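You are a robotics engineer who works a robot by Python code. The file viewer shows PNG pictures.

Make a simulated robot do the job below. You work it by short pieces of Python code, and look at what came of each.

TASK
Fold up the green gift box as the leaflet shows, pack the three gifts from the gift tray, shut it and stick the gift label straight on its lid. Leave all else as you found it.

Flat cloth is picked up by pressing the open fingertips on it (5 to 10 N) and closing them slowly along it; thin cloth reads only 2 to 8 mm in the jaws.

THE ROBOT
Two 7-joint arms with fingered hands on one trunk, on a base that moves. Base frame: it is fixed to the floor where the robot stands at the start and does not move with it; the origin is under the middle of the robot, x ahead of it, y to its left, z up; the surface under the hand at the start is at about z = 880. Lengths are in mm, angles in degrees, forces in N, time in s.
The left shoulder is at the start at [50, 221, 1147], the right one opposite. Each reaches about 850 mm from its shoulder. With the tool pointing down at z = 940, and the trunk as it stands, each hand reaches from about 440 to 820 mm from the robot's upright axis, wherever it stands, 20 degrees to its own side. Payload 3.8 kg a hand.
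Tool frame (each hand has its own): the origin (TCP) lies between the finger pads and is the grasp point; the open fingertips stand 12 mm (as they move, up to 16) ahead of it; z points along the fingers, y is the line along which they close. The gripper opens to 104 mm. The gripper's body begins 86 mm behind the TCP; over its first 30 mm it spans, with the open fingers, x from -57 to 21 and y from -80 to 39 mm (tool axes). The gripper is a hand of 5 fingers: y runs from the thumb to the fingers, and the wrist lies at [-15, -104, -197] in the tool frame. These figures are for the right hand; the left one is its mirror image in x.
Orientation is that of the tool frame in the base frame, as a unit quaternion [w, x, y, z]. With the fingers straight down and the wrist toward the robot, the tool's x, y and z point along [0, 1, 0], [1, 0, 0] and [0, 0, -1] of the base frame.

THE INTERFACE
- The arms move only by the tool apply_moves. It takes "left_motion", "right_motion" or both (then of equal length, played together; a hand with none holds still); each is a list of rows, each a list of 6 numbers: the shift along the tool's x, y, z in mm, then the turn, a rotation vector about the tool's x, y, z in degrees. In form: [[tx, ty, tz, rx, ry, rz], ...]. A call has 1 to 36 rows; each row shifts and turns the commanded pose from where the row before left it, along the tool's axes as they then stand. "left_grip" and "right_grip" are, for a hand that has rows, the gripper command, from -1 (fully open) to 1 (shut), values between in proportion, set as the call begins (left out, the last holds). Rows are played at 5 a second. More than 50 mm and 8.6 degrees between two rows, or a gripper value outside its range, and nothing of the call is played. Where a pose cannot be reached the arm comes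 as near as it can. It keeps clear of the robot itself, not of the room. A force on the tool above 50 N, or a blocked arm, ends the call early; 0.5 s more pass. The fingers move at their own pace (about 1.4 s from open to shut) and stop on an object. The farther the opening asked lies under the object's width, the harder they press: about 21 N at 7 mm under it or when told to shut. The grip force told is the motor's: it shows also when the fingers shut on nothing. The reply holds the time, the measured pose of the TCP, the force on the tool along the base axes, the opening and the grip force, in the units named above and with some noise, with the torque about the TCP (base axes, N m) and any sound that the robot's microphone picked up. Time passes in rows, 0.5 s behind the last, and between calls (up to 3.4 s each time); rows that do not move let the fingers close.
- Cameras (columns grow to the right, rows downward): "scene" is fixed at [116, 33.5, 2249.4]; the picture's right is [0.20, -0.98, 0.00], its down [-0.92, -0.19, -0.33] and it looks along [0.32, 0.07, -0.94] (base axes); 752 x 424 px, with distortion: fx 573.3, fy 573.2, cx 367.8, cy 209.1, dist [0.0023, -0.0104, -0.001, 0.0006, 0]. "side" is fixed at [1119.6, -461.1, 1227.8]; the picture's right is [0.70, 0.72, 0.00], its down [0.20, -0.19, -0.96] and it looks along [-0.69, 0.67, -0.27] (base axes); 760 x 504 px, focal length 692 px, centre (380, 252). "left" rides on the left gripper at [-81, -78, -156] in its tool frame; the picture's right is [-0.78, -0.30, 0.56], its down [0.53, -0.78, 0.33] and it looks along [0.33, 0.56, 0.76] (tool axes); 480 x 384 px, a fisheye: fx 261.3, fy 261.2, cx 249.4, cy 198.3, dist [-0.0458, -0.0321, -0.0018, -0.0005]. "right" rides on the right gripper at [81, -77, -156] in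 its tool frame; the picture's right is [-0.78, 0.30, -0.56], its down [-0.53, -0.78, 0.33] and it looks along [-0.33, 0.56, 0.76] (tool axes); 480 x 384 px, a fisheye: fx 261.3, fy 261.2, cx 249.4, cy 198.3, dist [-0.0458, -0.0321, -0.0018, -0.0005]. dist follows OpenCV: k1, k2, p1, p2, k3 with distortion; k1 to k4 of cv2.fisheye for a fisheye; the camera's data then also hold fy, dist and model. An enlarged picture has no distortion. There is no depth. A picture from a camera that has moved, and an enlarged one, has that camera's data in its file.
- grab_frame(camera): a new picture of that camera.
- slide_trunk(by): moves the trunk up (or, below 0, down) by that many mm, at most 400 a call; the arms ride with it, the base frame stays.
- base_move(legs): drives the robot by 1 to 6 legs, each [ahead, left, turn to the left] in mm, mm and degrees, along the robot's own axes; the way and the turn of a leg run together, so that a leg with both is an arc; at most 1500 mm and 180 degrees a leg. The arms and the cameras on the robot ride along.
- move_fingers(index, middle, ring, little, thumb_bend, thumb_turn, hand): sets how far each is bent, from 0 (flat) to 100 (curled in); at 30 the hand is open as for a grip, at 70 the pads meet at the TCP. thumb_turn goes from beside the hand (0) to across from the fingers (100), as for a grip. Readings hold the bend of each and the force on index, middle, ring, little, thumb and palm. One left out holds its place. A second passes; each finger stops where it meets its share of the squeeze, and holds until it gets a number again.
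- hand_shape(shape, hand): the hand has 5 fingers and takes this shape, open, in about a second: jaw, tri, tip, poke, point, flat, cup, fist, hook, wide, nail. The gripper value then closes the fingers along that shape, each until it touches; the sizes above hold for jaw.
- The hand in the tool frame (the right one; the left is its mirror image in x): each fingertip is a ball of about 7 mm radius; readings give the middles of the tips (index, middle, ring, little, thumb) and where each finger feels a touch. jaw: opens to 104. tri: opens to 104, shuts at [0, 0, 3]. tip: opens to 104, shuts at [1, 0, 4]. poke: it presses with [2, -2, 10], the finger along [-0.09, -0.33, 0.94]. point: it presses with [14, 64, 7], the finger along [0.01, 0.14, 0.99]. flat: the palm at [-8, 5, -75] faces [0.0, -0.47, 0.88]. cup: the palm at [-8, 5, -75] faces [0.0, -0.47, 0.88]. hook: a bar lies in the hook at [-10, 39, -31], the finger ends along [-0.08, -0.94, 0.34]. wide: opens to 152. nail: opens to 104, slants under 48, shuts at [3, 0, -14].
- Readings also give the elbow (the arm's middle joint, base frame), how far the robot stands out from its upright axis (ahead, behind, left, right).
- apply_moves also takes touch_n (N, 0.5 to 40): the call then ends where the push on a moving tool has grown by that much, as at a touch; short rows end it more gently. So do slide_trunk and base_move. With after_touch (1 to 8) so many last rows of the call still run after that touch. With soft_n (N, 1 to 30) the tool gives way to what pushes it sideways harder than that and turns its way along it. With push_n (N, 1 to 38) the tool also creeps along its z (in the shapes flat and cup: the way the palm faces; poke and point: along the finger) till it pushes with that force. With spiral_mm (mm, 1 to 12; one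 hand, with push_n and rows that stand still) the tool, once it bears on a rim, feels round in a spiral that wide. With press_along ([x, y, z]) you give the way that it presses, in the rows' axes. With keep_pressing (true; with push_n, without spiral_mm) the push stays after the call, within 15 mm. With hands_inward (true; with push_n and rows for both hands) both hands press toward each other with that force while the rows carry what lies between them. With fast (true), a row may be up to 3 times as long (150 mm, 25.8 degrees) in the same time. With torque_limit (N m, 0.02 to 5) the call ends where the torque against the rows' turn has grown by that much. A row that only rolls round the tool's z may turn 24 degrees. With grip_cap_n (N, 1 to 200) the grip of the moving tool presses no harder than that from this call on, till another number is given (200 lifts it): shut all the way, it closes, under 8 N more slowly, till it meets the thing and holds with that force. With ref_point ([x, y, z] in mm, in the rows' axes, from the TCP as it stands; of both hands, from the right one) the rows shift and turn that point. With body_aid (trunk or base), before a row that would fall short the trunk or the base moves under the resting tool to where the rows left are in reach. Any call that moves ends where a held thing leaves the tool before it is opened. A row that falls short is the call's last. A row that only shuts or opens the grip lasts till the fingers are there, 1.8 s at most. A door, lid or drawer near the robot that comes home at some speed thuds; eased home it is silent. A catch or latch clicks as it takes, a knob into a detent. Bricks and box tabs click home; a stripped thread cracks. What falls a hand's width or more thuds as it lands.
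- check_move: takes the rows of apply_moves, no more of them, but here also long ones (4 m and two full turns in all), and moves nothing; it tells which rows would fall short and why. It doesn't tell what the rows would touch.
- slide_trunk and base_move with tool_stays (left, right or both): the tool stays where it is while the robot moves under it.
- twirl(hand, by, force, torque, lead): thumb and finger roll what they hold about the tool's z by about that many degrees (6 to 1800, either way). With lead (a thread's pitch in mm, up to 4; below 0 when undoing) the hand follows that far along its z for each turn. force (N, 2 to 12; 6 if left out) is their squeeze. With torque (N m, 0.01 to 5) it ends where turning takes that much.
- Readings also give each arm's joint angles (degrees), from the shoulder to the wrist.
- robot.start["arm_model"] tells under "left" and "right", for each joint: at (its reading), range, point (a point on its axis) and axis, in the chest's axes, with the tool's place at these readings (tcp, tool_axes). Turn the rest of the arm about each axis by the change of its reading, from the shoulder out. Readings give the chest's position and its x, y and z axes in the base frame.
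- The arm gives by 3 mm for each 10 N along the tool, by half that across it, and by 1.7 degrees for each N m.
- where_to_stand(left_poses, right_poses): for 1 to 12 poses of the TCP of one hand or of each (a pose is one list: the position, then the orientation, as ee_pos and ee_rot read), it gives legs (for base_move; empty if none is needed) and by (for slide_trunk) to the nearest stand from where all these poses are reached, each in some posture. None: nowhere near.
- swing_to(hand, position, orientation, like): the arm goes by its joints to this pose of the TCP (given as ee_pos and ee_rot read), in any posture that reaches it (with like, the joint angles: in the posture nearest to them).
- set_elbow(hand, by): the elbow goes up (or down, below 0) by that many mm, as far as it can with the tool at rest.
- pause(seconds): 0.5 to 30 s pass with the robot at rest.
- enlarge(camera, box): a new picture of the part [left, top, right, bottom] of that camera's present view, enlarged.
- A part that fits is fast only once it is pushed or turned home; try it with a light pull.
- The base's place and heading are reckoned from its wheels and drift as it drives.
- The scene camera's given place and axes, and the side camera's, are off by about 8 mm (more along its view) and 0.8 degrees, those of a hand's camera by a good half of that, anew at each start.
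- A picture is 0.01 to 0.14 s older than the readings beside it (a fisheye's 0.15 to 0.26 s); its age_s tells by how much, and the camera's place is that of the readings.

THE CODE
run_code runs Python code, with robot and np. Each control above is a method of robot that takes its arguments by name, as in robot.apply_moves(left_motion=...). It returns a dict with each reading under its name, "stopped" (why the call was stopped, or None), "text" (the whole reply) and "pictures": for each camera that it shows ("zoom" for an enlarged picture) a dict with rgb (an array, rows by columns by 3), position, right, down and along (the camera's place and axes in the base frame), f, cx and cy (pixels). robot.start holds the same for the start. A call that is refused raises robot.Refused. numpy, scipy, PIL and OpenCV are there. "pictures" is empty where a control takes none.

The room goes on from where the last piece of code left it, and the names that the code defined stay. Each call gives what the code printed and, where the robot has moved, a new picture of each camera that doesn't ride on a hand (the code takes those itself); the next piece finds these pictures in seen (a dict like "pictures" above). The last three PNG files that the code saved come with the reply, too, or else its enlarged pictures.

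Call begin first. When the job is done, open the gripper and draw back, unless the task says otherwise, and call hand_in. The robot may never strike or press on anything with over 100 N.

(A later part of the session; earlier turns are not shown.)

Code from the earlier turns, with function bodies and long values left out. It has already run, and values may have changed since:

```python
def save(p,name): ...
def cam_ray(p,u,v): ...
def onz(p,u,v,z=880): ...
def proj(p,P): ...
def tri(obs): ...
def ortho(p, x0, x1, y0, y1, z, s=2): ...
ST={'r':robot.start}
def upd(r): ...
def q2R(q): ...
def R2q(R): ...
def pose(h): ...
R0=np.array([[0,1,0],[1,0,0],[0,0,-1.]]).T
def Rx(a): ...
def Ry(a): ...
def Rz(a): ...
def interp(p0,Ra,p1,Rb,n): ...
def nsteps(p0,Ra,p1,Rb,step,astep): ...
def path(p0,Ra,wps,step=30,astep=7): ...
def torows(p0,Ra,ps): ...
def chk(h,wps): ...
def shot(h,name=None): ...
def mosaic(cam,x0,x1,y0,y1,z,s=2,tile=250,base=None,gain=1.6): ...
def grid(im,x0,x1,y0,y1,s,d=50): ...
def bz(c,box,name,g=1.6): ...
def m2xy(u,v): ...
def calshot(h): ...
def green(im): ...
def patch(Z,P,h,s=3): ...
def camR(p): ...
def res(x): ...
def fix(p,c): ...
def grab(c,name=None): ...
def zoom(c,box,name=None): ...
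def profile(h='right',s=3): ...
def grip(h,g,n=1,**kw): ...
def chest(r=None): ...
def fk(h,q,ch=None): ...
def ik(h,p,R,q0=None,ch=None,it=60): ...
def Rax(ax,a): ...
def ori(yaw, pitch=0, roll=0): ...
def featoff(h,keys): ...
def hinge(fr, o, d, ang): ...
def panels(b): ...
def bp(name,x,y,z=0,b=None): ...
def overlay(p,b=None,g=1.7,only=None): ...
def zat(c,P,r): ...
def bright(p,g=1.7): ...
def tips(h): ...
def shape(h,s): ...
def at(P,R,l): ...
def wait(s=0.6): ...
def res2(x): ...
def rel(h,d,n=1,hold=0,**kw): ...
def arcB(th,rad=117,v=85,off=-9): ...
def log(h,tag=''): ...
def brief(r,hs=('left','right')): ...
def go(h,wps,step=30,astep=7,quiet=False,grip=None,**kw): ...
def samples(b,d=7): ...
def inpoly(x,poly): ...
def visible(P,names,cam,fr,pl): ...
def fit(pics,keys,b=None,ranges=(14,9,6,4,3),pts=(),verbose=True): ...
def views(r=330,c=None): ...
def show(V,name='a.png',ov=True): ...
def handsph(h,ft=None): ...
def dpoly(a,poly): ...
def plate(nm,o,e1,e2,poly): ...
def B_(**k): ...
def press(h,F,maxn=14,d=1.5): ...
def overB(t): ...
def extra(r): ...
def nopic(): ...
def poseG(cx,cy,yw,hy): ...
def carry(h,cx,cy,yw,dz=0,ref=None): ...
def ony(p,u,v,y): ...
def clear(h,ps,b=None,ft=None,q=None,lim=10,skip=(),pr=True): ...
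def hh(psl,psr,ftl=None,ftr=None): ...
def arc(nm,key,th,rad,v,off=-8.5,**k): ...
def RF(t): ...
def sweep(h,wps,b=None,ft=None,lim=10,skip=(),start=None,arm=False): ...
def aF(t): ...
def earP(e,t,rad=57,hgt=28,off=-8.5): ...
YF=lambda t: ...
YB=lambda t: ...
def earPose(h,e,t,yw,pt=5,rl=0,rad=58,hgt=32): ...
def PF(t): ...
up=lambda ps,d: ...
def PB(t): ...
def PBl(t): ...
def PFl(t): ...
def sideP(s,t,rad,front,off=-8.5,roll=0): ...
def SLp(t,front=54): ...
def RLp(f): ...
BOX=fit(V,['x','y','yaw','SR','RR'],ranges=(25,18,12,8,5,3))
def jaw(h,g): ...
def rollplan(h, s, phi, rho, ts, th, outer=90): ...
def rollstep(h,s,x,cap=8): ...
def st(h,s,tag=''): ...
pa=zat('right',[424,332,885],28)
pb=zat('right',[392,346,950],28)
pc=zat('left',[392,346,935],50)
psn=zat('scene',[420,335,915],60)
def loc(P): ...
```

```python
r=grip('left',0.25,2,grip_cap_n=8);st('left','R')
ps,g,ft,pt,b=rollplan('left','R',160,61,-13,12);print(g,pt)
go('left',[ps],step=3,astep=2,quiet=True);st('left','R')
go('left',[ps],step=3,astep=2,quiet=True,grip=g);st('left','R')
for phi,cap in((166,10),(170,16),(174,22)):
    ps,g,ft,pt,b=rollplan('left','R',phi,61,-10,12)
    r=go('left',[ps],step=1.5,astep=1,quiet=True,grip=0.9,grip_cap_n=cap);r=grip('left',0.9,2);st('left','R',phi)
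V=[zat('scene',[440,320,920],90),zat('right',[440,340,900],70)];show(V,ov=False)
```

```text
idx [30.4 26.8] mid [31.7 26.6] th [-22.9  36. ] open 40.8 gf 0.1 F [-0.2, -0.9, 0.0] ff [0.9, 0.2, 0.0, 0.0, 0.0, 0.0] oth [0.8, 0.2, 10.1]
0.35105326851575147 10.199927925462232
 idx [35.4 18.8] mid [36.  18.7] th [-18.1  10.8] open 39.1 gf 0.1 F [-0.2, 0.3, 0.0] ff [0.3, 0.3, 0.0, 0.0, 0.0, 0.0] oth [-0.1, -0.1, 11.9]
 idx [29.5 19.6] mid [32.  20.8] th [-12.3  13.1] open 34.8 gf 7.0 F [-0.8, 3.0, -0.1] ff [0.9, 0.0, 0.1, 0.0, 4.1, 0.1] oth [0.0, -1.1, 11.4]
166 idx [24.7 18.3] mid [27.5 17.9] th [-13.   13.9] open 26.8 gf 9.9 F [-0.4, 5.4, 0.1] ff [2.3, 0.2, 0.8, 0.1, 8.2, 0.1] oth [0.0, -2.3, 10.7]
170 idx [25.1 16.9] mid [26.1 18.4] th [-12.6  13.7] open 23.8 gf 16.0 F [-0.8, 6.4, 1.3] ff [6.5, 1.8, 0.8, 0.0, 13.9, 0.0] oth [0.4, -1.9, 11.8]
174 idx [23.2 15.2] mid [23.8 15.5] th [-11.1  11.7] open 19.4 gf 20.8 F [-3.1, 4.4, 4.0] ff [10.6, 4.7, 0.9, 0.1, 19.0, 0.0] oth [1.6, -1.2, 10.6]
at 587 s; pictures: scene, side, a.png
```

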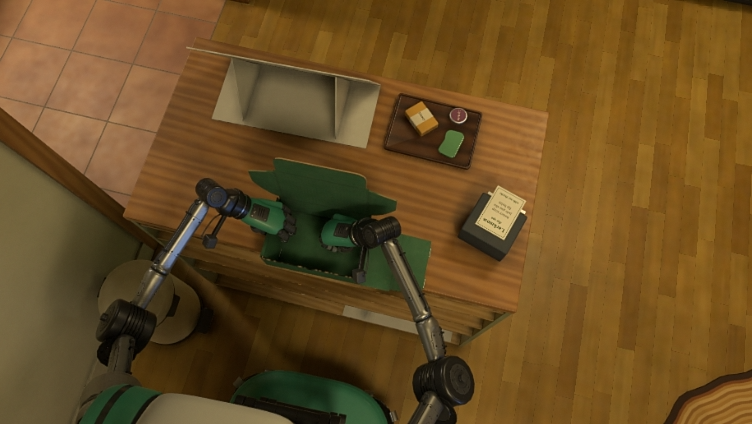

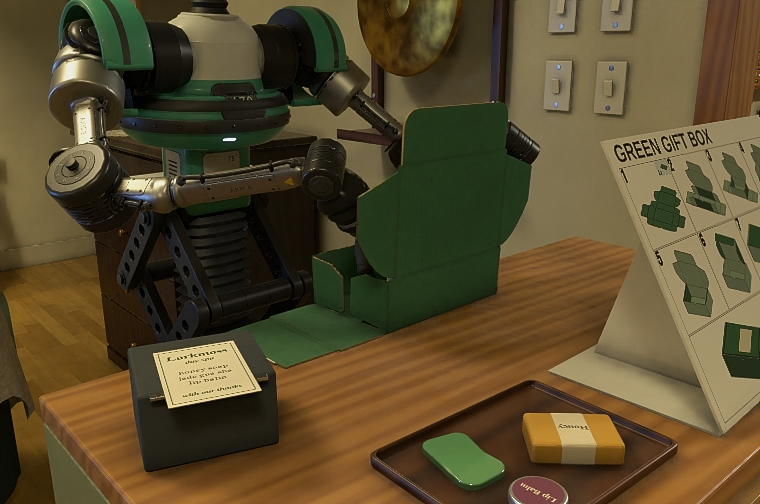

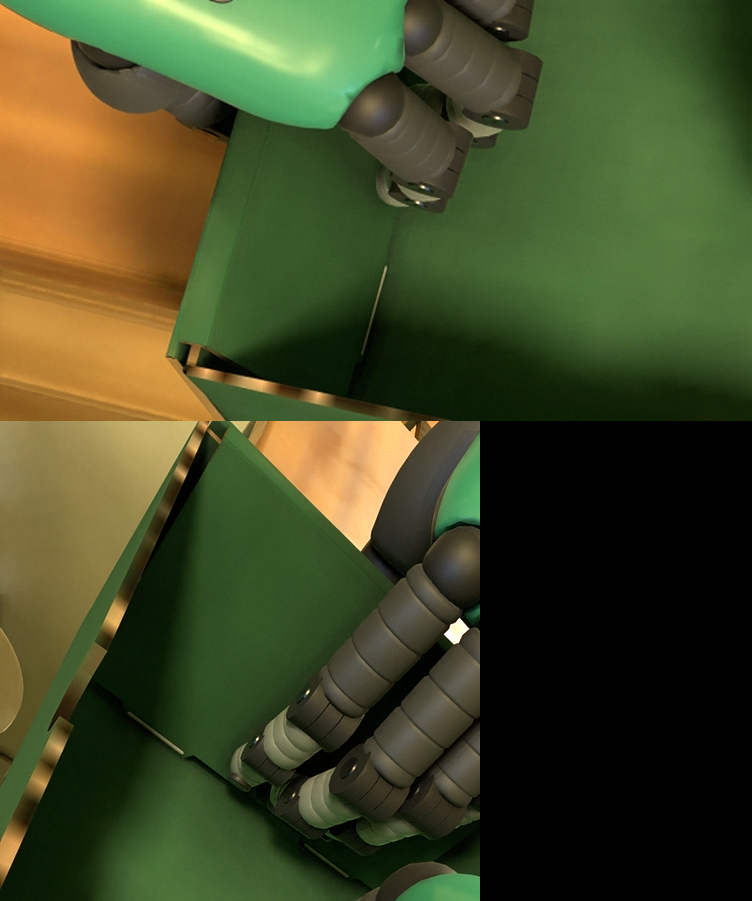

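```python
press('right',22,d=1.2)
r=grip('left',1,2,grip_cap_n=200);st('left','R','shut')
for i in range(6):
    r=rel('left',[0,1.5,0.3],1,3);st('left','R',i)
    if r['left_opening']<11 or r['left_ft_force'][1]<-15 or r['stopped']: break
V=[zat('scene',[440,320,920],90),zat('right',[440,340,900],70)];show(V,ov=False)
```

```text
press right [-1.7, -3.3, 22.2] [4.4, 1.5, 0.1, 0.0, 15.6, 0.0] [891.3 890.5 893.9 905.9 893.2] 
shut idx [20.6 14.3] mid [21.5 15.4] th [-10.8  12.8] open 19.9 gf 20.6 F [-1.4, 7.3, 1.0] ff [8.6, 3.3, 1.5, 0.1, 19.3, 0.0] oth [-1.6, -2.7, 21.4]
0 idx [21.4 16.2] mid [21.4 17.1] th [-10.9  14.4] open 19.1 gf 20.7 F [-0.7, 3.9, 0.1] ff [8.9, 3.3, 1.8, 0.1, 17.6, 0.0] oth [-1.7, -3.1, 21.0]
1 idx [20.  16.8] mid [20.  17.7] th [-9.6 15.3] open 19.0 gf 21.1 F [-0.5, 3.3, 0.5] ff [8.9, 3.4, 1.9, 0.0, 15.9, 0.1] oth [-2.4, -2.2, 21.6]
2 idx [18.6 16.4] mid [18.6 17.3] th [-11.5  14.8] open 18.7 gf 21.1 F [2.0, 2.3, -0.1] ff [8.9, 3.5, 2.2, 0.0, 15.4, 0.0] oth [-3.2, -2.2, 22.0]
3 idx [15.1 15.1] mid [16.2 16.5] th [-11.5  13.2] open 16.6 gf 20.9 F [1.5, 0.0, 0.1] ff [10.1, 4.1, 1.1, 0.4, 15.8, 0.0] oth [-3.7, -2.7, 21.9]
4 idx [13.3 15.8] mid [14.6 15.9] th [-10.5  14.1] open 12.6 gf 21.2 F [3.7, -0.3, -0.6] ff [9.9, 4.0, 1.0, 1.5, 16.0, 0.0] oth [-3.2, -3.1, 21.6]
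5 idx [ 7.1 13.5] mid [ 7.2 14.8] th [-11.9  13.6] open 7.8 gf 21.4 F [0.7, 3.8, -0.1] ff [8.9, 3.6, 0.1, 1.6, 17.0, 0.0] oth [-1.0, -2.5, 21.5]
at 598 s; pictures: scene, side, a.png
```

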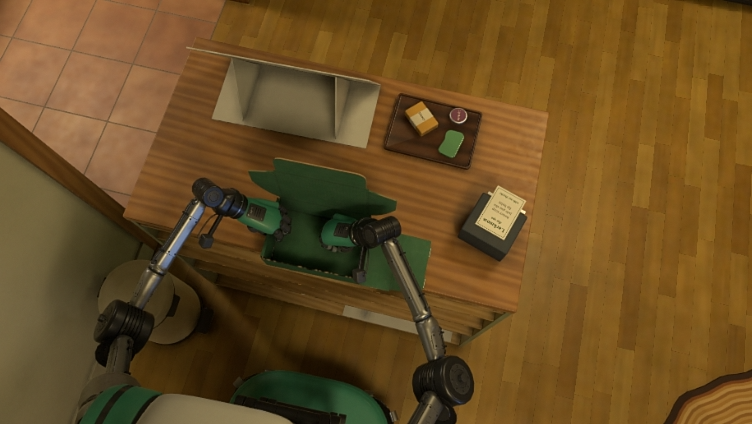

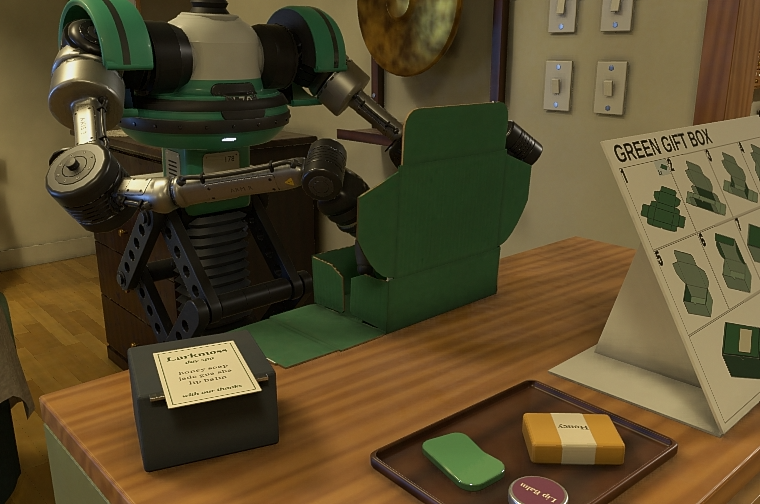

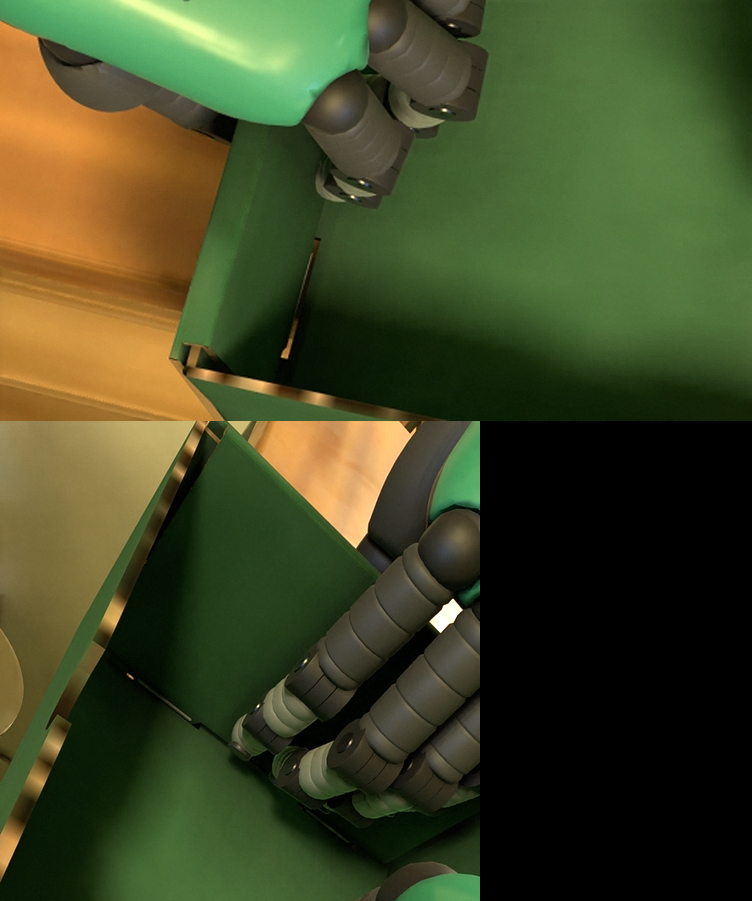

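```python
print([k for k in ST['r'].keys() if not k.startswith(('left_','right_'))])
rel('right',[0,0,3.5],2)
r=grip('left',0.3,3);st('left','R')
r=rel('left',[0,0,90],8);extra(r)
go('left',[([430,470,1040],ori(-65,10))],step=20,quiet=True)
BOX.update(SR=90,RR=180)
V=[zat('scene',[465,260,930],200),zat('side',[470,235,950],260)];BOX=fit(V,['x','y','yaw','B','F','lid'])
V=[zat('scene',[463,335,915],95),zat('right',[463,340,895],75)];show(V,ov=False)
```

```text
['stopped', 'text', 'time', "left joints allow a turn about the tool's z of", 'trunk travel left (down, up)', 'robot x, y, heading', 'stands out', 'chest position', 'chest axes', 'pictures']
 idx [24.4 16.6] mid [24.2 17.1] th [-25.9  14.2] open 37.2 gf 0.0 F [-0.6, 0.6, 0.0] ff [0.0, 0.0, 0.0, 0.0, 0.0, 0.1] oth [-0.1, 0.8, 16.1]
  > heard: click, click
{'x': 463.1, 'y': 234.1, 'yaw': -181.0, 'B': 87.1, 'F': 89.9, 'lid': -0.1} n 427 med 0.65
at 605 s; pictures: scene, side, a.png
```

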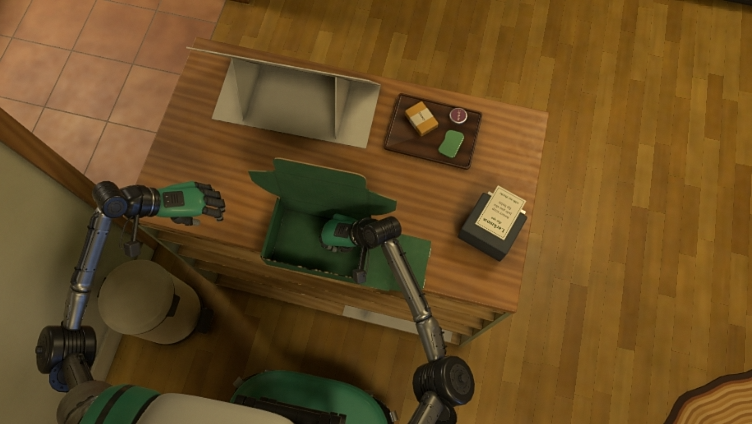

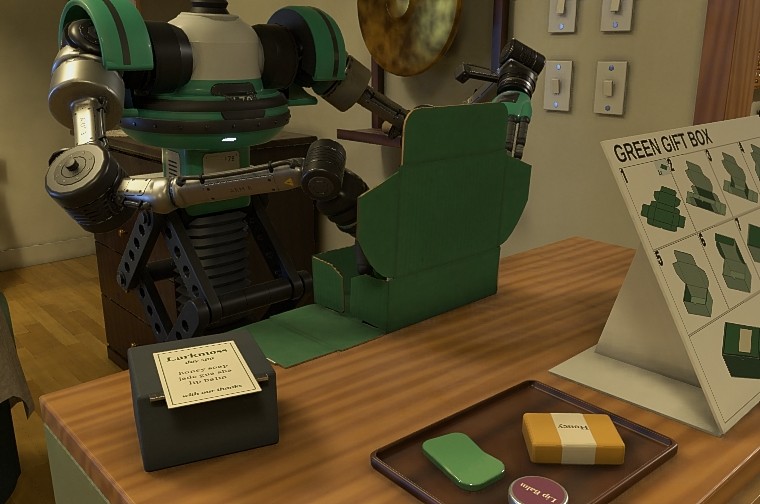

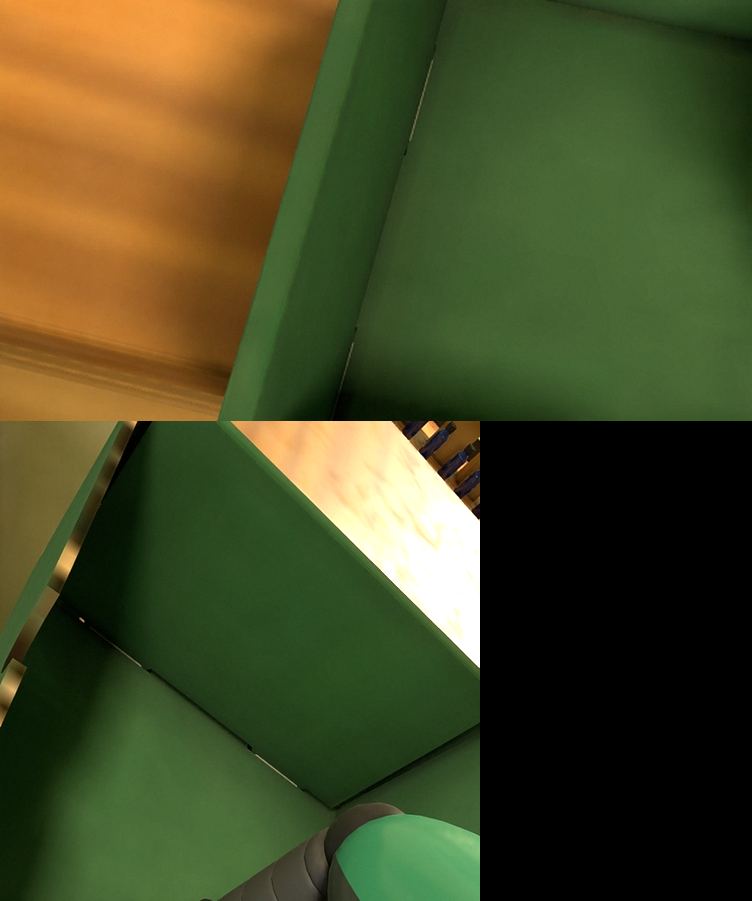

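```python
rel('right',[0,0,15],3)
W=[up(pose('right'),[-5,0,100]),([400,0,1040],ori(50))];sweep('right',W,arm=True);go('right',W,step=20,quiet=True)
r=shape('right','point');RT=np.array(r['right_fingertips'][0])
grip('left',0.85,2,grip_cap_n=200)
HL=(np.array([462,268,892.]),ori(-85))
W=[up(HL,[0,0,105]),up(HL,[0,0,12])];sweep('left',W,arm=True);go('left',W,step=15,quiet=True)
go('left',[up(HL,[0,0,2])],step=3,quiet=True);press('left',13)
V=[zat('scene',[465,180,930],260),zat('side',[470,180,950],260)];BOX=fit(V,['x','y','yaw','B','F','FL','BL'])
def SRp(t,rad,front):
    P=bp('SL',rad,-front,-8.5,B_(SL=t))
    return at(P,Rz(8)@Ry(-4)@Rx(93-max(0,t-15)*0.45)@R0,RT)
SP=[(-20,64,63),(0,64,63),(12,64,63),(22,68,60),(30,85,45),(40,110,30),(50,125,20),(60,128,12),(70,128,10),(80,128,10),(90,128,10),(95,128,10)]
q=None
for x in SP:
    ps=SRp(*x);q,er,a,el=ik('right',*ps,q);print(x,ps[0]+ps[1]@RT,q.round(),round(er,1),hh(pose('left'),ps),clear('right',ps,B_(SL=max(x[0],0)),q=q,pr=False))
W=[at([335,-20,990],ori(20,0,45),RT),up(SRp(*SP[0]),[-70,-20,30]),up(SRp(*SP[0]),[-50,-10,0]),SRp(*SP[0])];sweep('right',W,arm=True);chk('right',W+[SRp(*SP[4]),SRp(*SP[-1])])
bright(zat('scene',[410,40,880],90)).save('a.png')
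```

```text
sweep right {}
  sweep left {'base': (10.0, 'thumbT', 38)}
press left [1.7, 0.1, 13.7] [4.7, 0.0, 0.0, 0.0, 9.0, 0.1] [890.4 890.8 894.6 906.9 891.1] 
{'x': 463.2, 'y': 234.6, 'yaw': -181.1, 'B': 87.1, 'F': 89.7, 'FL': 90.2, 'BL': 93.3} n 545 med 0.66
(-20, 64, 63) [397.   63.6 851.7] [ -2.  14.  11.  74. 115. -79. -22.] 0.0 middle1/indexT:185 []
(0, 64, 63) [396.8  56.8 873.1] [ -3.  13.  14.  78. 113. -80. -18.] 0.0 middle1/indexT:184 ['SL:indexT:-0', 'SL:index3:1', 'ML:index3:1', 'ML:index2:1', 'RL:index2:1', 'RL:index3:2', 'table:indexT:7', 'table:index3:9']
(12, 64, 63) [396.8  56.5 886.6] [ -4.  13.  15.  82. 113. -79. -15.] 0.0 middle1/indexT:181 ['SL:indexT:-0', 'SL:index3:2', 'ML:index3:3', 'ML:index2:5', 'RL:index3:5', 'RL:index2:5', 'table:indexT:8', 'table:index3:9']
(22, 68, 60) [399.8  54.5 899.2] [ -5.  15.  15.  86. 111. -77. -13.] 0.0 middle1/indexT:180 ['SL:indexT:-0', 'SL:index3:3', 'ML:indexT:2', 'ML:index3:3', 'RL:index3:5', 'RL:index2:7']
(30, 85, 45) [414.6  42.6 916.7] [ -4.  17.  15.  89. 109. -76. -10.] 0.0 middle1/indexT:184 ['SL:indexT:4', 'ML:indexT:0', 'ML:index3:7', 'RL:indexT:-1', 'RL:index3:3', 'table:ring1:4', 'table:palm:5']
(40, 110, 30) [429.3  30.5 945.8] [ -2.  21.  16.  93. 107. -75.  -5.] 0.0 index1/indexT:190 ['RL:indexT:-1', 'RL:index3:4', 'table:palm:5', 'table:little1:6']
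(50, 125, 20) [439.4  33.2 971.9] [ -1.  24.  15.  98. 104. -72.   1.] 0.0 index1/indexT:183 ['RL:indexT:-1', 'RL:index3:4']
(60, 128, 12) [447.7  48.5 988.2] [ -0.  26.  13. 103. 100. -69.   5.] 0.0 index1/indexT:168 ['RL:indexT:-1', 'RL:index3:4']
(70, 128, 10) [450.1  68.1 999. ] [ -0.  29.  10. 108.  95. -65.  10.] 0.0 index1/indexT:149 ['RL:indexT:-1', 'RL:index3:5']
(80, 128, 10) [ 450.5   89.2 1006.2] [  0.  32.   6. 113.  90. -61.  15.] 0.0 index1/indexT:129 ['RL:indexT:-1', 'RL:index3:5']
(90, 128, 10) [ 450.9  111.3 1009.6] [  2.  36.   1. 117.  84. -57.  21.] 0.0 index1/indexT:108 ['RL:indexT:-1', 'RL:index3:5']
(95, 128, 10) [ 451.1  122.5 1009.9] [  3.  38.  -2. 118.  82. -55.  24.] 0.0 index1/indexT:97 ['RL:indexT:-1', 'RL:index3:5']
  sweep right {}
every row is in reach
right fingertips at the last pose, as now bent (base frame): [[450.0, 123.0, 1008.0], [388.0, 53.0, 1014.0], [388.0, 40.0, 1005.0], [390.0, 30.0, 997.0], [420.0, 98.0, 1024.0]]
at 624 s; pictures: scene, side, a.png
```

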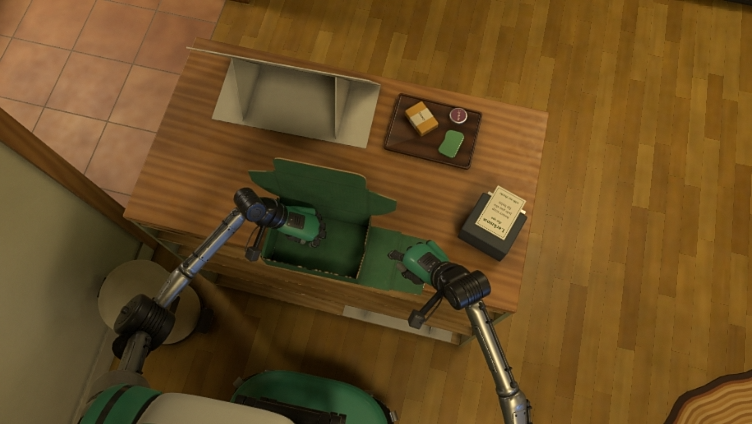

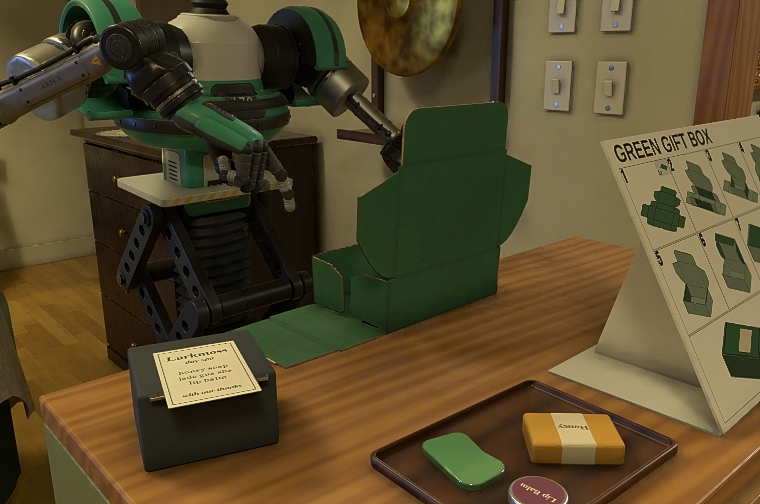

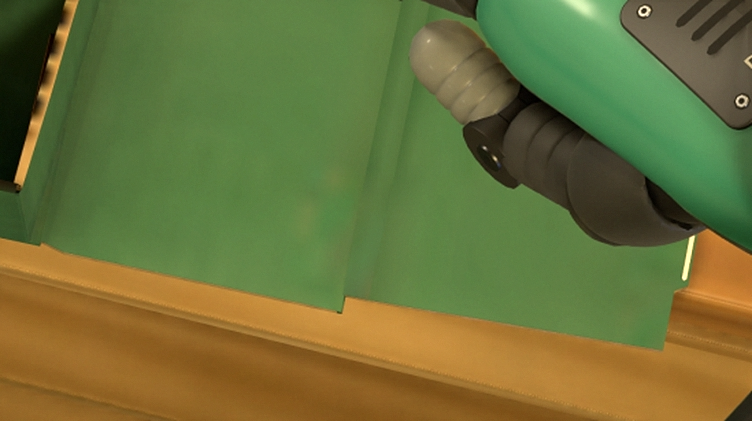

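```python
SP=[(-20,64,63),(0,64,63),(12,64,63),(22,68,61),(30,85,56),(40,110,48),(50,125,32),(60,128,15),(70,128,10),(80,128,10),(90,128,10),(95,128,10)]
go('right',W[:3],step=20,quiet=True);go('right',W[3:],step=5,quiet=True,touch_n=3)
go('right',[SRp(*x) for x in SP[1:4]],step=4,quiet=True);log('right',22)
go('right',[SRp(*x) for x in SP[4:]],step=6,quiet=True);log('right',95)
BOX.update(SL=91,RL=10)
def RRp(f): return at(bp('RL',50,-5,-8.5,B_(RL=f)),Rz(8)@Ry(-4)@Rx(57-max(0,f-10)*0.3)@R0,RT)
print(hh(pose('left'),RRp(80)))
for f in(25,50,78):
    go('right',[RRp(f-15),RRp(f-7),RRp(f)],step=5,quiet=True);log('right',f)
BOX.update(RL=78)
V=[zat('scene',[470,170,950],200),zat('side',[460,140,950],150)];show(V)
```

```text
22 [397.6  55.  899.9] F [-0.4, -1.0, -1.6] ff [2.1, 0.0, 0.0, 0.0, 0.1, 0.1] | other F [-0.6, -0.6, 12.8] 
95 [ 450.   122.2 1010.5] F [-0.4, 0.1, 1.3] ff [0.9, 0.0, 0.1, 0.0, 0.0, 0.0] | other F [0.2, -0.8, 12.6] 
index1/indexT:41
25 [ 454.5  137.9 1007.4] F [0.9, -1.3, -0.1] ff [1.2, 0.1, 0.0, 0.0, 0.0, 0.1] | other F [-0.1, 1.0, 13.7] 
50 [ 455.   157.8 1000. ] F [0.6, -1.7, 1.0] ff [2.2, 0.0, 0.0, 0.1, 0.0, 0.0] | other F [0.1, 0.9, 12.5] 
78 [455.3 173.6 976.5] F [0.1, -0.3, 1.8] ff [1.9, 0.0, 0.1, 0.1, 0.1, 0.0] | other F [0.1, 0.0, 12.7]
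at 651 s; pictures: scene, side, a.png
```

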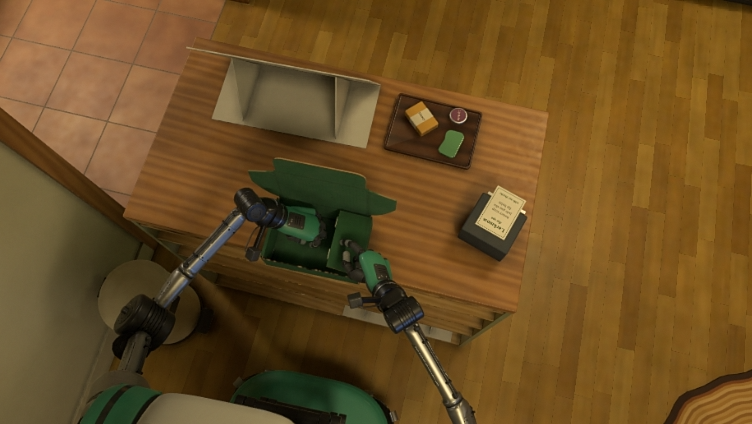

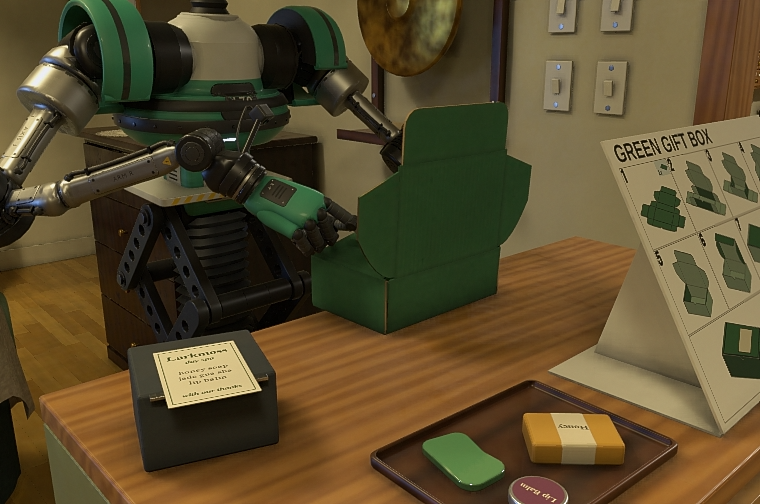

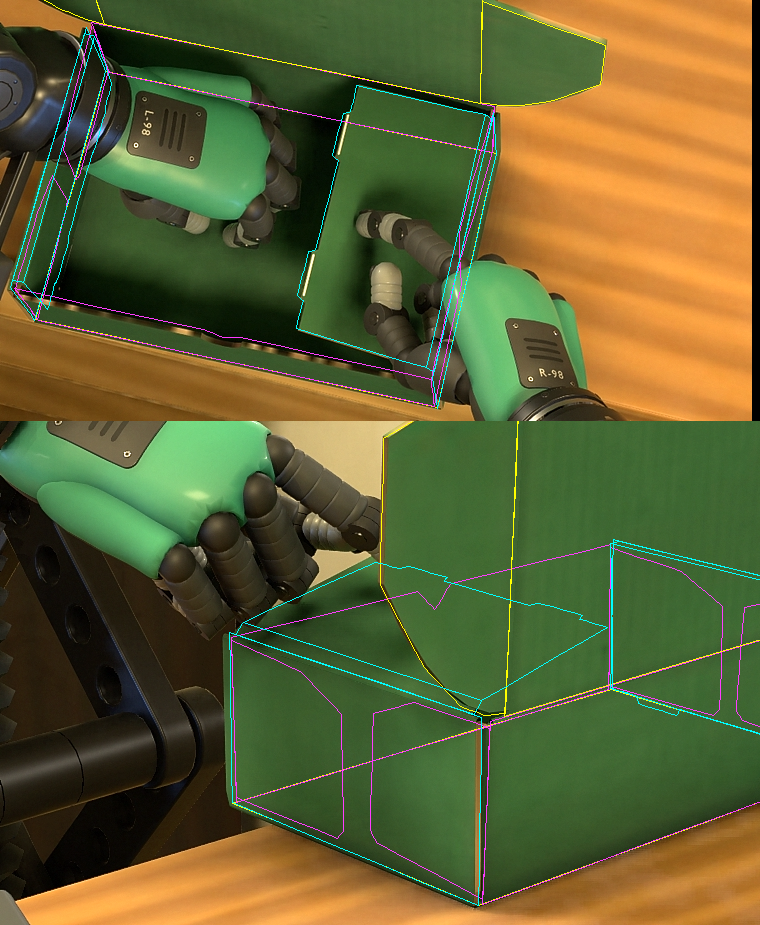

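```python
go('right',[RRp(f) for f in(60,40,15)]+[SRp(t,128,10) for t in(90,80,70,62)],step=8,quiet=True)
go('right',[up(pose('right'),[-40,-30,50])],step=15,quiet=True)
go('right',[([410,0,1070],ori(60,15))],step=20,quiet=True)
shape('right','jaw');grip('right',-1,2,grip_cap_n=200)
BOX.update(SL=70,RL=48)
V=[zat('scene',[470,150,950],220),zat('side',[460,120,950],170)];BOX=fit(V,['x','y','yaw','SL','RL'],ranges=(18,12,8,5,3))
ZS=zoom('scene',[450,175,545,270]);ZD=zoom('side',[110,320,300,480])
bright(ZS).save('b.png');show(V)
```

```text
{'x': 463.5, 'y': 235.0, 'yaw': -181.0, 'SL': 67.1, 'RL': 40.5} n 439 med 0.61
at 666 s; pictures: scene, side, b.png, a.png
```

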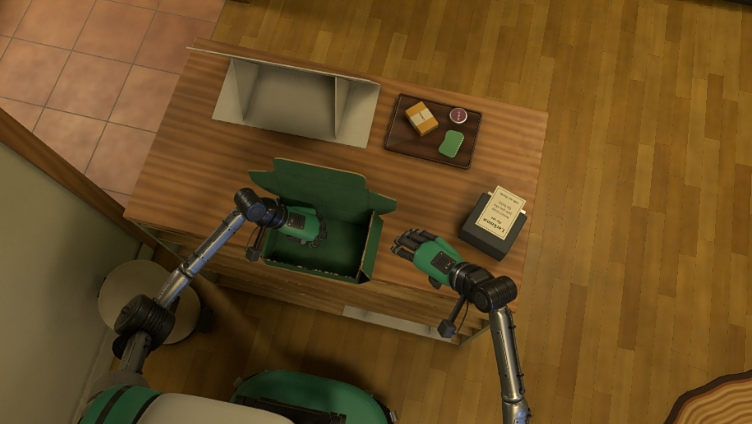

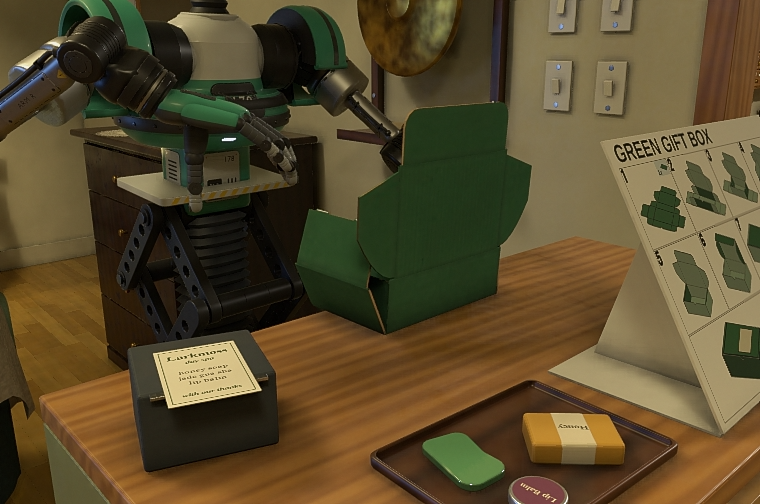

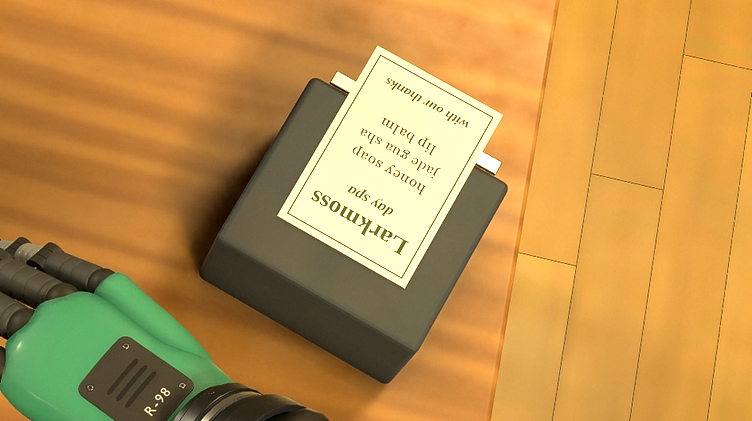

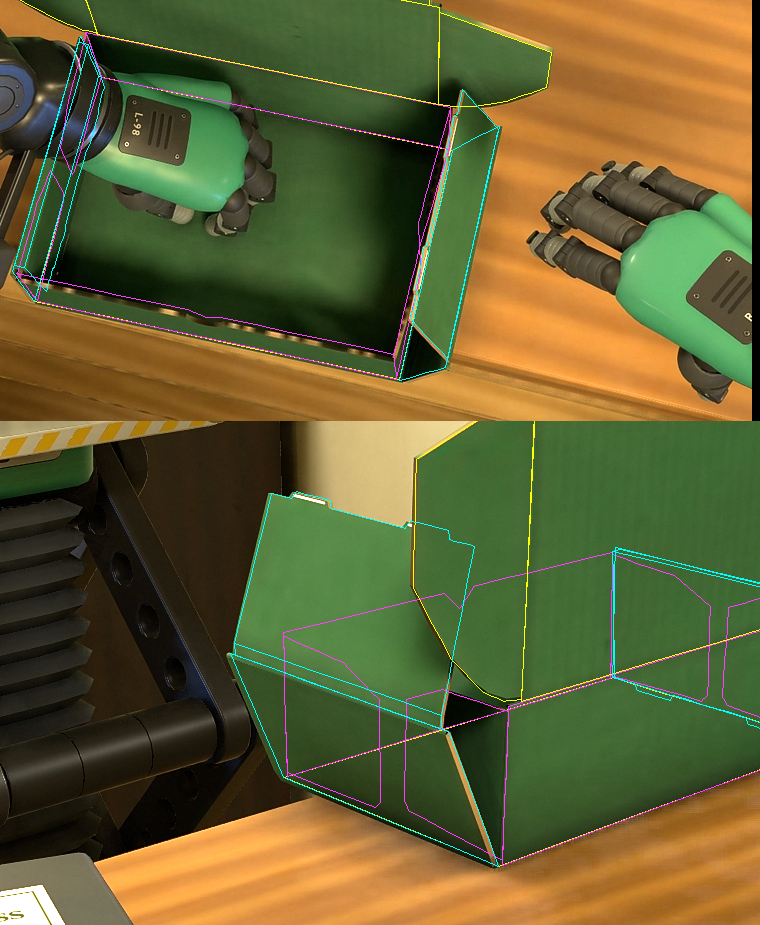

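```python
LAB=[]
for a,b_ in(((378,45),(558,222)),((503,115),(266,278)),((405,289),(216,105)),((277,215),(469,65))):
    P,e=tri([(ZS,*a),(ZD,*b_)]);LAB.append(P);print(P,np.round(e,1))
LAB=np.array(LAB);print([np.linalg.norm(LAB[i]-LAB[(i+1)%4]).round(1) for i in range(4)])
DC=[onz(ZS,u,v,LAB[:,2].mean()-4) for u,v in((311,77),(509,184),(413,356),(216,240))];print(np.array(DC))
print('bar',tri([(ZS,338,71),(ZD,578,178)]),tri([(ZS,501,162),(ZD,207,246)]))
zt=LAB[:,2].mean()
plate('disp',[0,0,zt-3],[1,0,0],[0,1,0],[tuple(p[:2]) for p in DC]);plate('label',[0,0,zt-1],[1,0,0],[0,1,0],[tuple(p[:2]) for p in LAB])
for i in range(4):
    A,Bq=DC[i],DC[(i+1)%4];L=np.linalg.norm(Bq-A);plate('dispS%d'%i,[A[0],A[1],880],Bq-A,[0,0,1],[(0,0),(L,0),(L,zt-884),(0,zt-884)])
PR=[(40,55,-105,70,65),(42,55,-80,62,80),(45,55,-58,55,90),(65,55,-35,55,90),(78,55,-20,55,90),(90,55,-12,55,90),(100,55,-11,53,90),(110,55,-11,49,90),(120,56,-11,44,90),(130,57,-11,37,90),(140,58,-11,30,90),(150,60,-11.5,21,90),(160,61,-12,14,90)]
q=None
for x in PR:
    ps,g,ft,pt,b=rollplan('right','L',*x);q,er,a,el=ik('right',*ps,q)
    print(x[0],ps[0],round(g,2),round(pt),q.round(),round(er,1),hh(pose('left'),ps,None,ft),clear('right',ps,b,ft,q=q,pr=False,lim=12,skip=('RL','FL','BL','ML')))
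nopic()
```

```text
[ 674.2 -164.9  956.1] [0. 0.]
[ 647.3 -235.6  955.9] [0.4 0.4]
[ 540.1 -195.6  955.9] [0.6 0.6]
[ 567.3 -124.3  955.9] [0.2 0.2]
[np.float64(75.7), np.float64(114.4), np.float64(76.3), np.float64(114.3)]
[[ 650.3 -132.2  952. ]
 [ 610.2 -244.2  952. ]
 [ 505.7 -205.3  952. ]
 [ 548.4  -95.   952. ]]
bar (array([ 655.3, -145.4,  955.5]), [np.float64(0.2747425455783829), np.float64(0.27474254557845285)]) (array([ 620.4, -237.8,  955.5]), [np.float64(0.08831528919430921), np.float64(0.08831528919429012)])
40 [453.6  52.4 984.5] -0.64 36 [ 40.  36. -19.  72. 113. -88. -78.] 0.0 index1/indexT:124 []
42 [454.2  83.4 981.1] -0.92 37 [ 39.  33. -20.  75. 111. -85. -77.] 0.0 index1/middleT:89 []
45 [454.6 107.  974.8] -0.99 37 [ 39.  31. -21.  76. 109. -83. -76.] 0.0 index1/middleT:64 []
65 [454.9 125.3 967.9] -0.69 33 [ 40.  31. -24.  78. 107. -81. -73.] 0.0 index1/indexT:47 []
78 [454.9 136.5 962.1] -0.41 30 [ 42.  31. -28.  79. 104. -79. -71.] 0.0 index1/indexT:39 ['SL:thumbT:11']
90 [454.9 143.2 956.1] -0.22 24 [ 45.  33. -33.  81. 102. -77. -68.] 0.0 index1/middle2:35 ['SL:thumbT:3']
100 [454.9 144.6 950. ] -0.16 18 [ 48.  34. -39.  82.  99. -76. -64.] 0.0 middle1/middle2:31 ['SL:thumbT:2']
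110 [455.  144.4 943. ] -0.11 14 [ 51.  35. -44.  82.  98. -75. -62.] 0.0 middle1/middle2:30 ['SL:thumbT:2']
120 [455.1 143.7 935.3] -0.06 10 [ 54.  36. -48.  82.  96. -74. -60.] 0.0 index1/middle1:28 ['SL:thumbT:2']
130 [455.2 142.  926.8] 0.01 8 [ 55.  36. -51.  82.  96. -73. -60.] 0.0 middle1/middle1:29 ['SL:thumbT:2']
140 [455.3 139.4 918.6] 0.12 7 [ 56.  36. -52.  82.  95. -73. -60.] 0.0 middle1/middle1:32 ['SL:thumbT:2']
150 [455.3 135.8 909.5] 0.23 7 [ 55.  37. -52.  81.  95. -72. -61.] 0.0 middle1/middle1:37 ['SL:thumbT:2']
160 [455.4 131.3 902.6] 0.37 8 [ 53.  37. -51.  80.  96. -72. -63.] 0.0 middle1/middle1:45 ['base:thumbT:10', 'SL:thumbT:3', 'table:thumbT:8']
at 666 s; pictures: n.png
```

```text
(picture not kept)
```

```python
ps,g,ft,pt,b=rollplan('right','L',*PR[0])
W=[up(ps,[0,-35,25]),up(ps,[0,-10,4])];sweep('right',W,arm=True)
go('right',W,step=12,quiet=True)
for x in PR:
    r=rollstep('right','L',x)
    if r['stopped'] or np.linalg.norm(r['right_ft_force'])>12: break
BOX.update(SL=90,RL=160)
V=[zat('scene',[465,150,930],130),zat('left',[450,130,910],80)];show(V,ov=False)
```

```text
sweep right {}
40 idx [-25.2 128.1] th [-107.5   70.4] open 84.2 F [-0.1, 0.4, 0.2] ff [0.0, 0.0, 0.1, 0.0, 0.1, 0.1] oth [1.0, -0.3, 12.3]
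42 idx [ 11.8 130.5] th [-81.   61.9] open 96.2 F [0.0, -0.5, -0.1] ff [0.0, 0.2, 0.0, 0.0, 0.0, 0.0] oth [-0.8, -0.6, 11.7]
45 idx [ 36.4 126. ] th [-57.9  56.4] open 101.8 F [0.1, -0.5, -0.1] ff [0.0, 0.5, 0.1, 0.0, 0.0, 0.1] oth [-0.6, 0.0, 13.1]
65 idx [ 50.1 110.3] th [-34.8  55.5] open 89.1 F [0.2, -0.4, 0.6] ff [0.0, 1.1, 0.0, 0.0, 0.0, 0.1] oth [0.3, 0.6, 13.4]
78 idx [54.4 98.2] th [-19.6  55. ] open 74.1 F [0.8, -0.3, 1.4] ff [0.0, 1.3, 0.1, 0.0, 0.0, 0.0] oth [0.3, 0.3, 12.9]
90 idx [59.  86.1] th [-9.3 57.4] open 60.0 F [0.8, -0.4, 2.1] ff [0.0, 1.7, 0.0, 0.0, 0.1, 0.0] oth [0.4, -0.4, 12.5]
100 idx [61.7 78. ] th [-10.5  54.8] open 61.3 F [-0.6, 0.7, 1.7] ff [0.1, 1.7, 0.0, 0.0, 0.0, 0.0] oth [0.5, 0.4, 13.2]
110 idx [59.9 65.8] th [-12.6  48.5] open 59.5 F [-0.2, -0.7, 1.9] ff [0.0, 1.3, 0.0, 0.0, 0.0, 0.0] oth [1.4, -1.2, 11.8]
120 idx [58.6 55.2] th [-12.   43.9] open 55.1 F [0.0, -0.4, 1.1] ff [0.2, 1.1, 0.0, 0.0, 0.0, 0.0] oth [1.1, 0.2, 12.0]
130 idx [54.1 46.9] th [-11.4  38.9] open 51.5 F [-0.1, -0.1, 3.0] ff [1.1, 0.7, 0.0, 0.1, 0.0, 0.0] oth [1.4, -0.3, 12.8]
140 idx [47.7 38.3] th [-7.2 33.1] open 40.5 F [1.4, 1.1, 2.2] ff [1.6, 0.3, 0.6, 0.1, 1.5, 0.0] oth [-0.4, -0.4, 13.4]
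150 idx [43.4 27.1] th [-10.7  22. ] open 38.9 F [-1.6, 1.2, 2.1] ff [0.7, 0.7, 1.0, 0.0, 0.0, 0.0] oth [0.2, -1.0, 12.9]
160 idx [33.8 19.2] th [-6.  15.2] open 30.3 F [-2.8, 1.0, 2.2] ff [2.6, 0.7, 0.2, 0.1, 2.8, 0.0] oth [0.1, -1.6, 11.9]
at 687 s; pictures: scene, side, a.png
```

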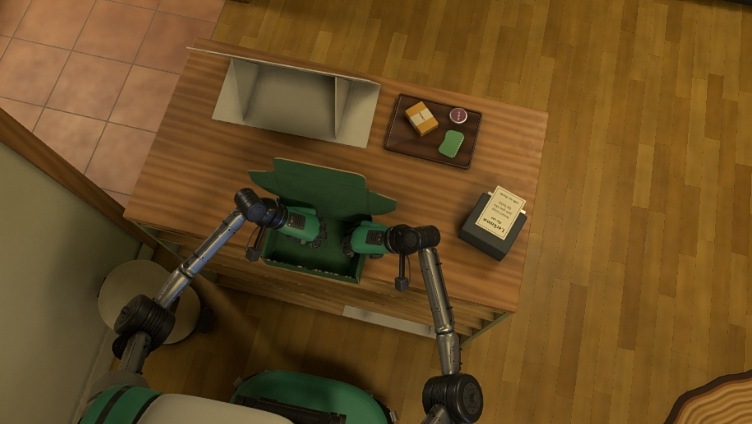

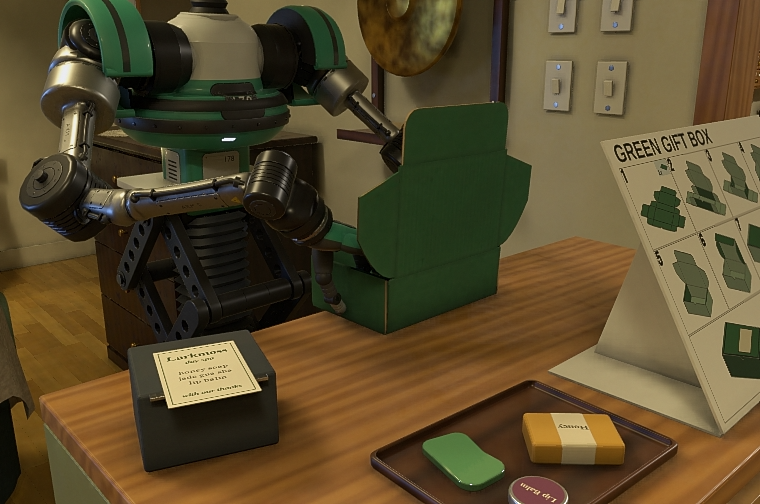

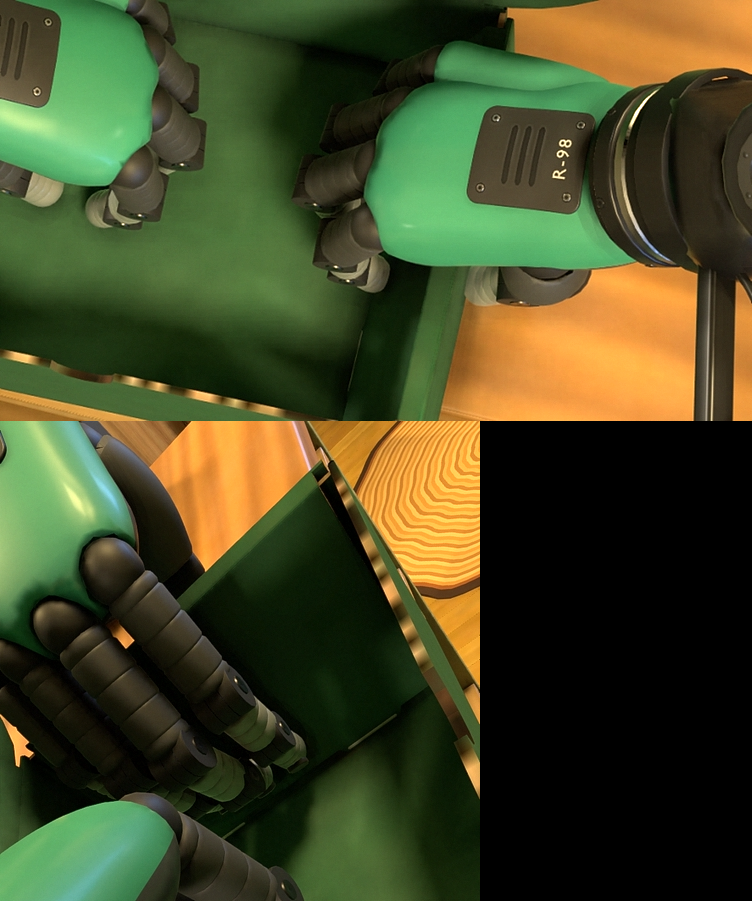

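```python
ps,g,ft,pt,b=rollplan('right','L',163,62,-8,13);go('right',[ps],step=2,astep=1.5,quiet=True);st('right','L')
press('left',20,d=1.2)
r=grip('right',1,2,grip_cap_n=200);st('right','L','shut')
for i in range(12):
    F=r['right_mean force'] if 'right_mean force' in r else r['right_ft_force']
    if r['right_opening']<9.5 or r['stopped']: break
    r=rel('right',[np.clip(F[0]*0.15,-.5,.5),-1.5 if F[1]<8 else 0,np.clip(F[2]*0.25,-.5,.8)],1,3);st('right','L',i)
V=[zat('scene',[465,150,930],130),zat('left',[450,130,910],80)];show(V,ov=False)
```

```text
STOPPED: stopped in row 1 (right hand): the held thing left the tool; the commanded pose is now the measured one
right pos [456.1 132.  901. ] F [-0.5, 1.1, 0.3] open 33.4 ff [0.6, 0.5, 0.1, 0.1, 0.0, 0.0] J [ 46  30 -37  80  84 -80 -63]
  > stopped in row 1 (right hand): the held thing left the tool; the commanded pose is now the measured one
 idx [36.5 18.5] mid [35.8 18.3] th [-12.9  13.3] open 33.4 gf 0.1 F [-0.5, 1.1, 0.3] ff [0.6, 0.5, 0.1, 0.1, 0.0, 0.0] oth [0.3, -0.9, 2.3]
  > stopped in row 1 (right hand): the held thing left the tool; the commanded pose is now the measured one
press left [0.5, 1.9, 23.0] [0.1, 0.0, 0.0, 0.0, 23.9, 0.0] [892.2 892.  896.2 908.6 891.8] 
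shut idx [28.5 19.4] mid [28.2 19.5] th [-8.  15.4] open 23.8 gf 20.7 F [-0.8, -3.6, 0.0] ff [7.7, 3.2, 2.5, 0.1, 17.0, 0.0] oth [0.2, 1.6, 22.5]
0 idx [28.6 17.9] mid [29.  19.4] th [-7.6 15.2] open 23.6 gf 20.9 F [-1.0, -3.2, -0.4] ff [7.8, 3.3, 2.7, 0.0, 16.0, 0.0] oth [-0.6, 1.9, 23.0]
1 idx [24.7 17.2] mid [25.8 17.5] th [-7.7 14.7] open 20.9 gf 20.5 F [0.0, -2.4, 0.0] ff [8.9, 4.3, 1.9, 0.2, 17.2, 0.1] oth [0.9, 3.8, 21.6]
2 idx [24.  18.7] mid [23.8 19. ] th [-7.4 16.5] open 19.5 gf 21.1 F [-0.7, -1.6, -0.5] ff [8.6, 4.0, 1.4, 0.2, 15.7, 0.0] oth [-1.6, 2.2, 22.6]
3 idx [19.7 16.8] mid [21.3 17.8] th [-9.  14.2] open 18.4 gf 21.0 F [-2.1, 0.7, -1.4] ff [7.6, 4.4, 1.1, 1.5, 14.6, 0.1] oth [-1.7, 1.2, 22.7]
4 idx [18.2 17.5] mid [18.3 18.6] th [-8.1 15. ] open 15.7 gf 20.5 F [-1.7, -1.4, 0.1] ff [7.2, 3.0, 2.1, 1.5, 15.4, 0.0] oth [0.7, 1.0, 22.5]
5 idx [12.8 17.5] mid [13.8 20.3] th [-7.3 16.9] open 10.1 gf 20.9 F [0.7, -2.9, -1.7] ff [6.8, 2.9, 0.6, 1.2, 15.1, 0.0] oth [0.5, 2.4, 22.8]
6 idx [11.5 17.8] mid [12.9 18. ] th [-5.9 16.2] open 8.1 gf 20.9 F [0.2, -4.4, 0.0] ff [7.2, 4.0, 0.9, 1.9, 16.7, 0.2] oth [-1.1, 2.7, 23.7]
at 710 s; pictures: scene, side, a.png
```

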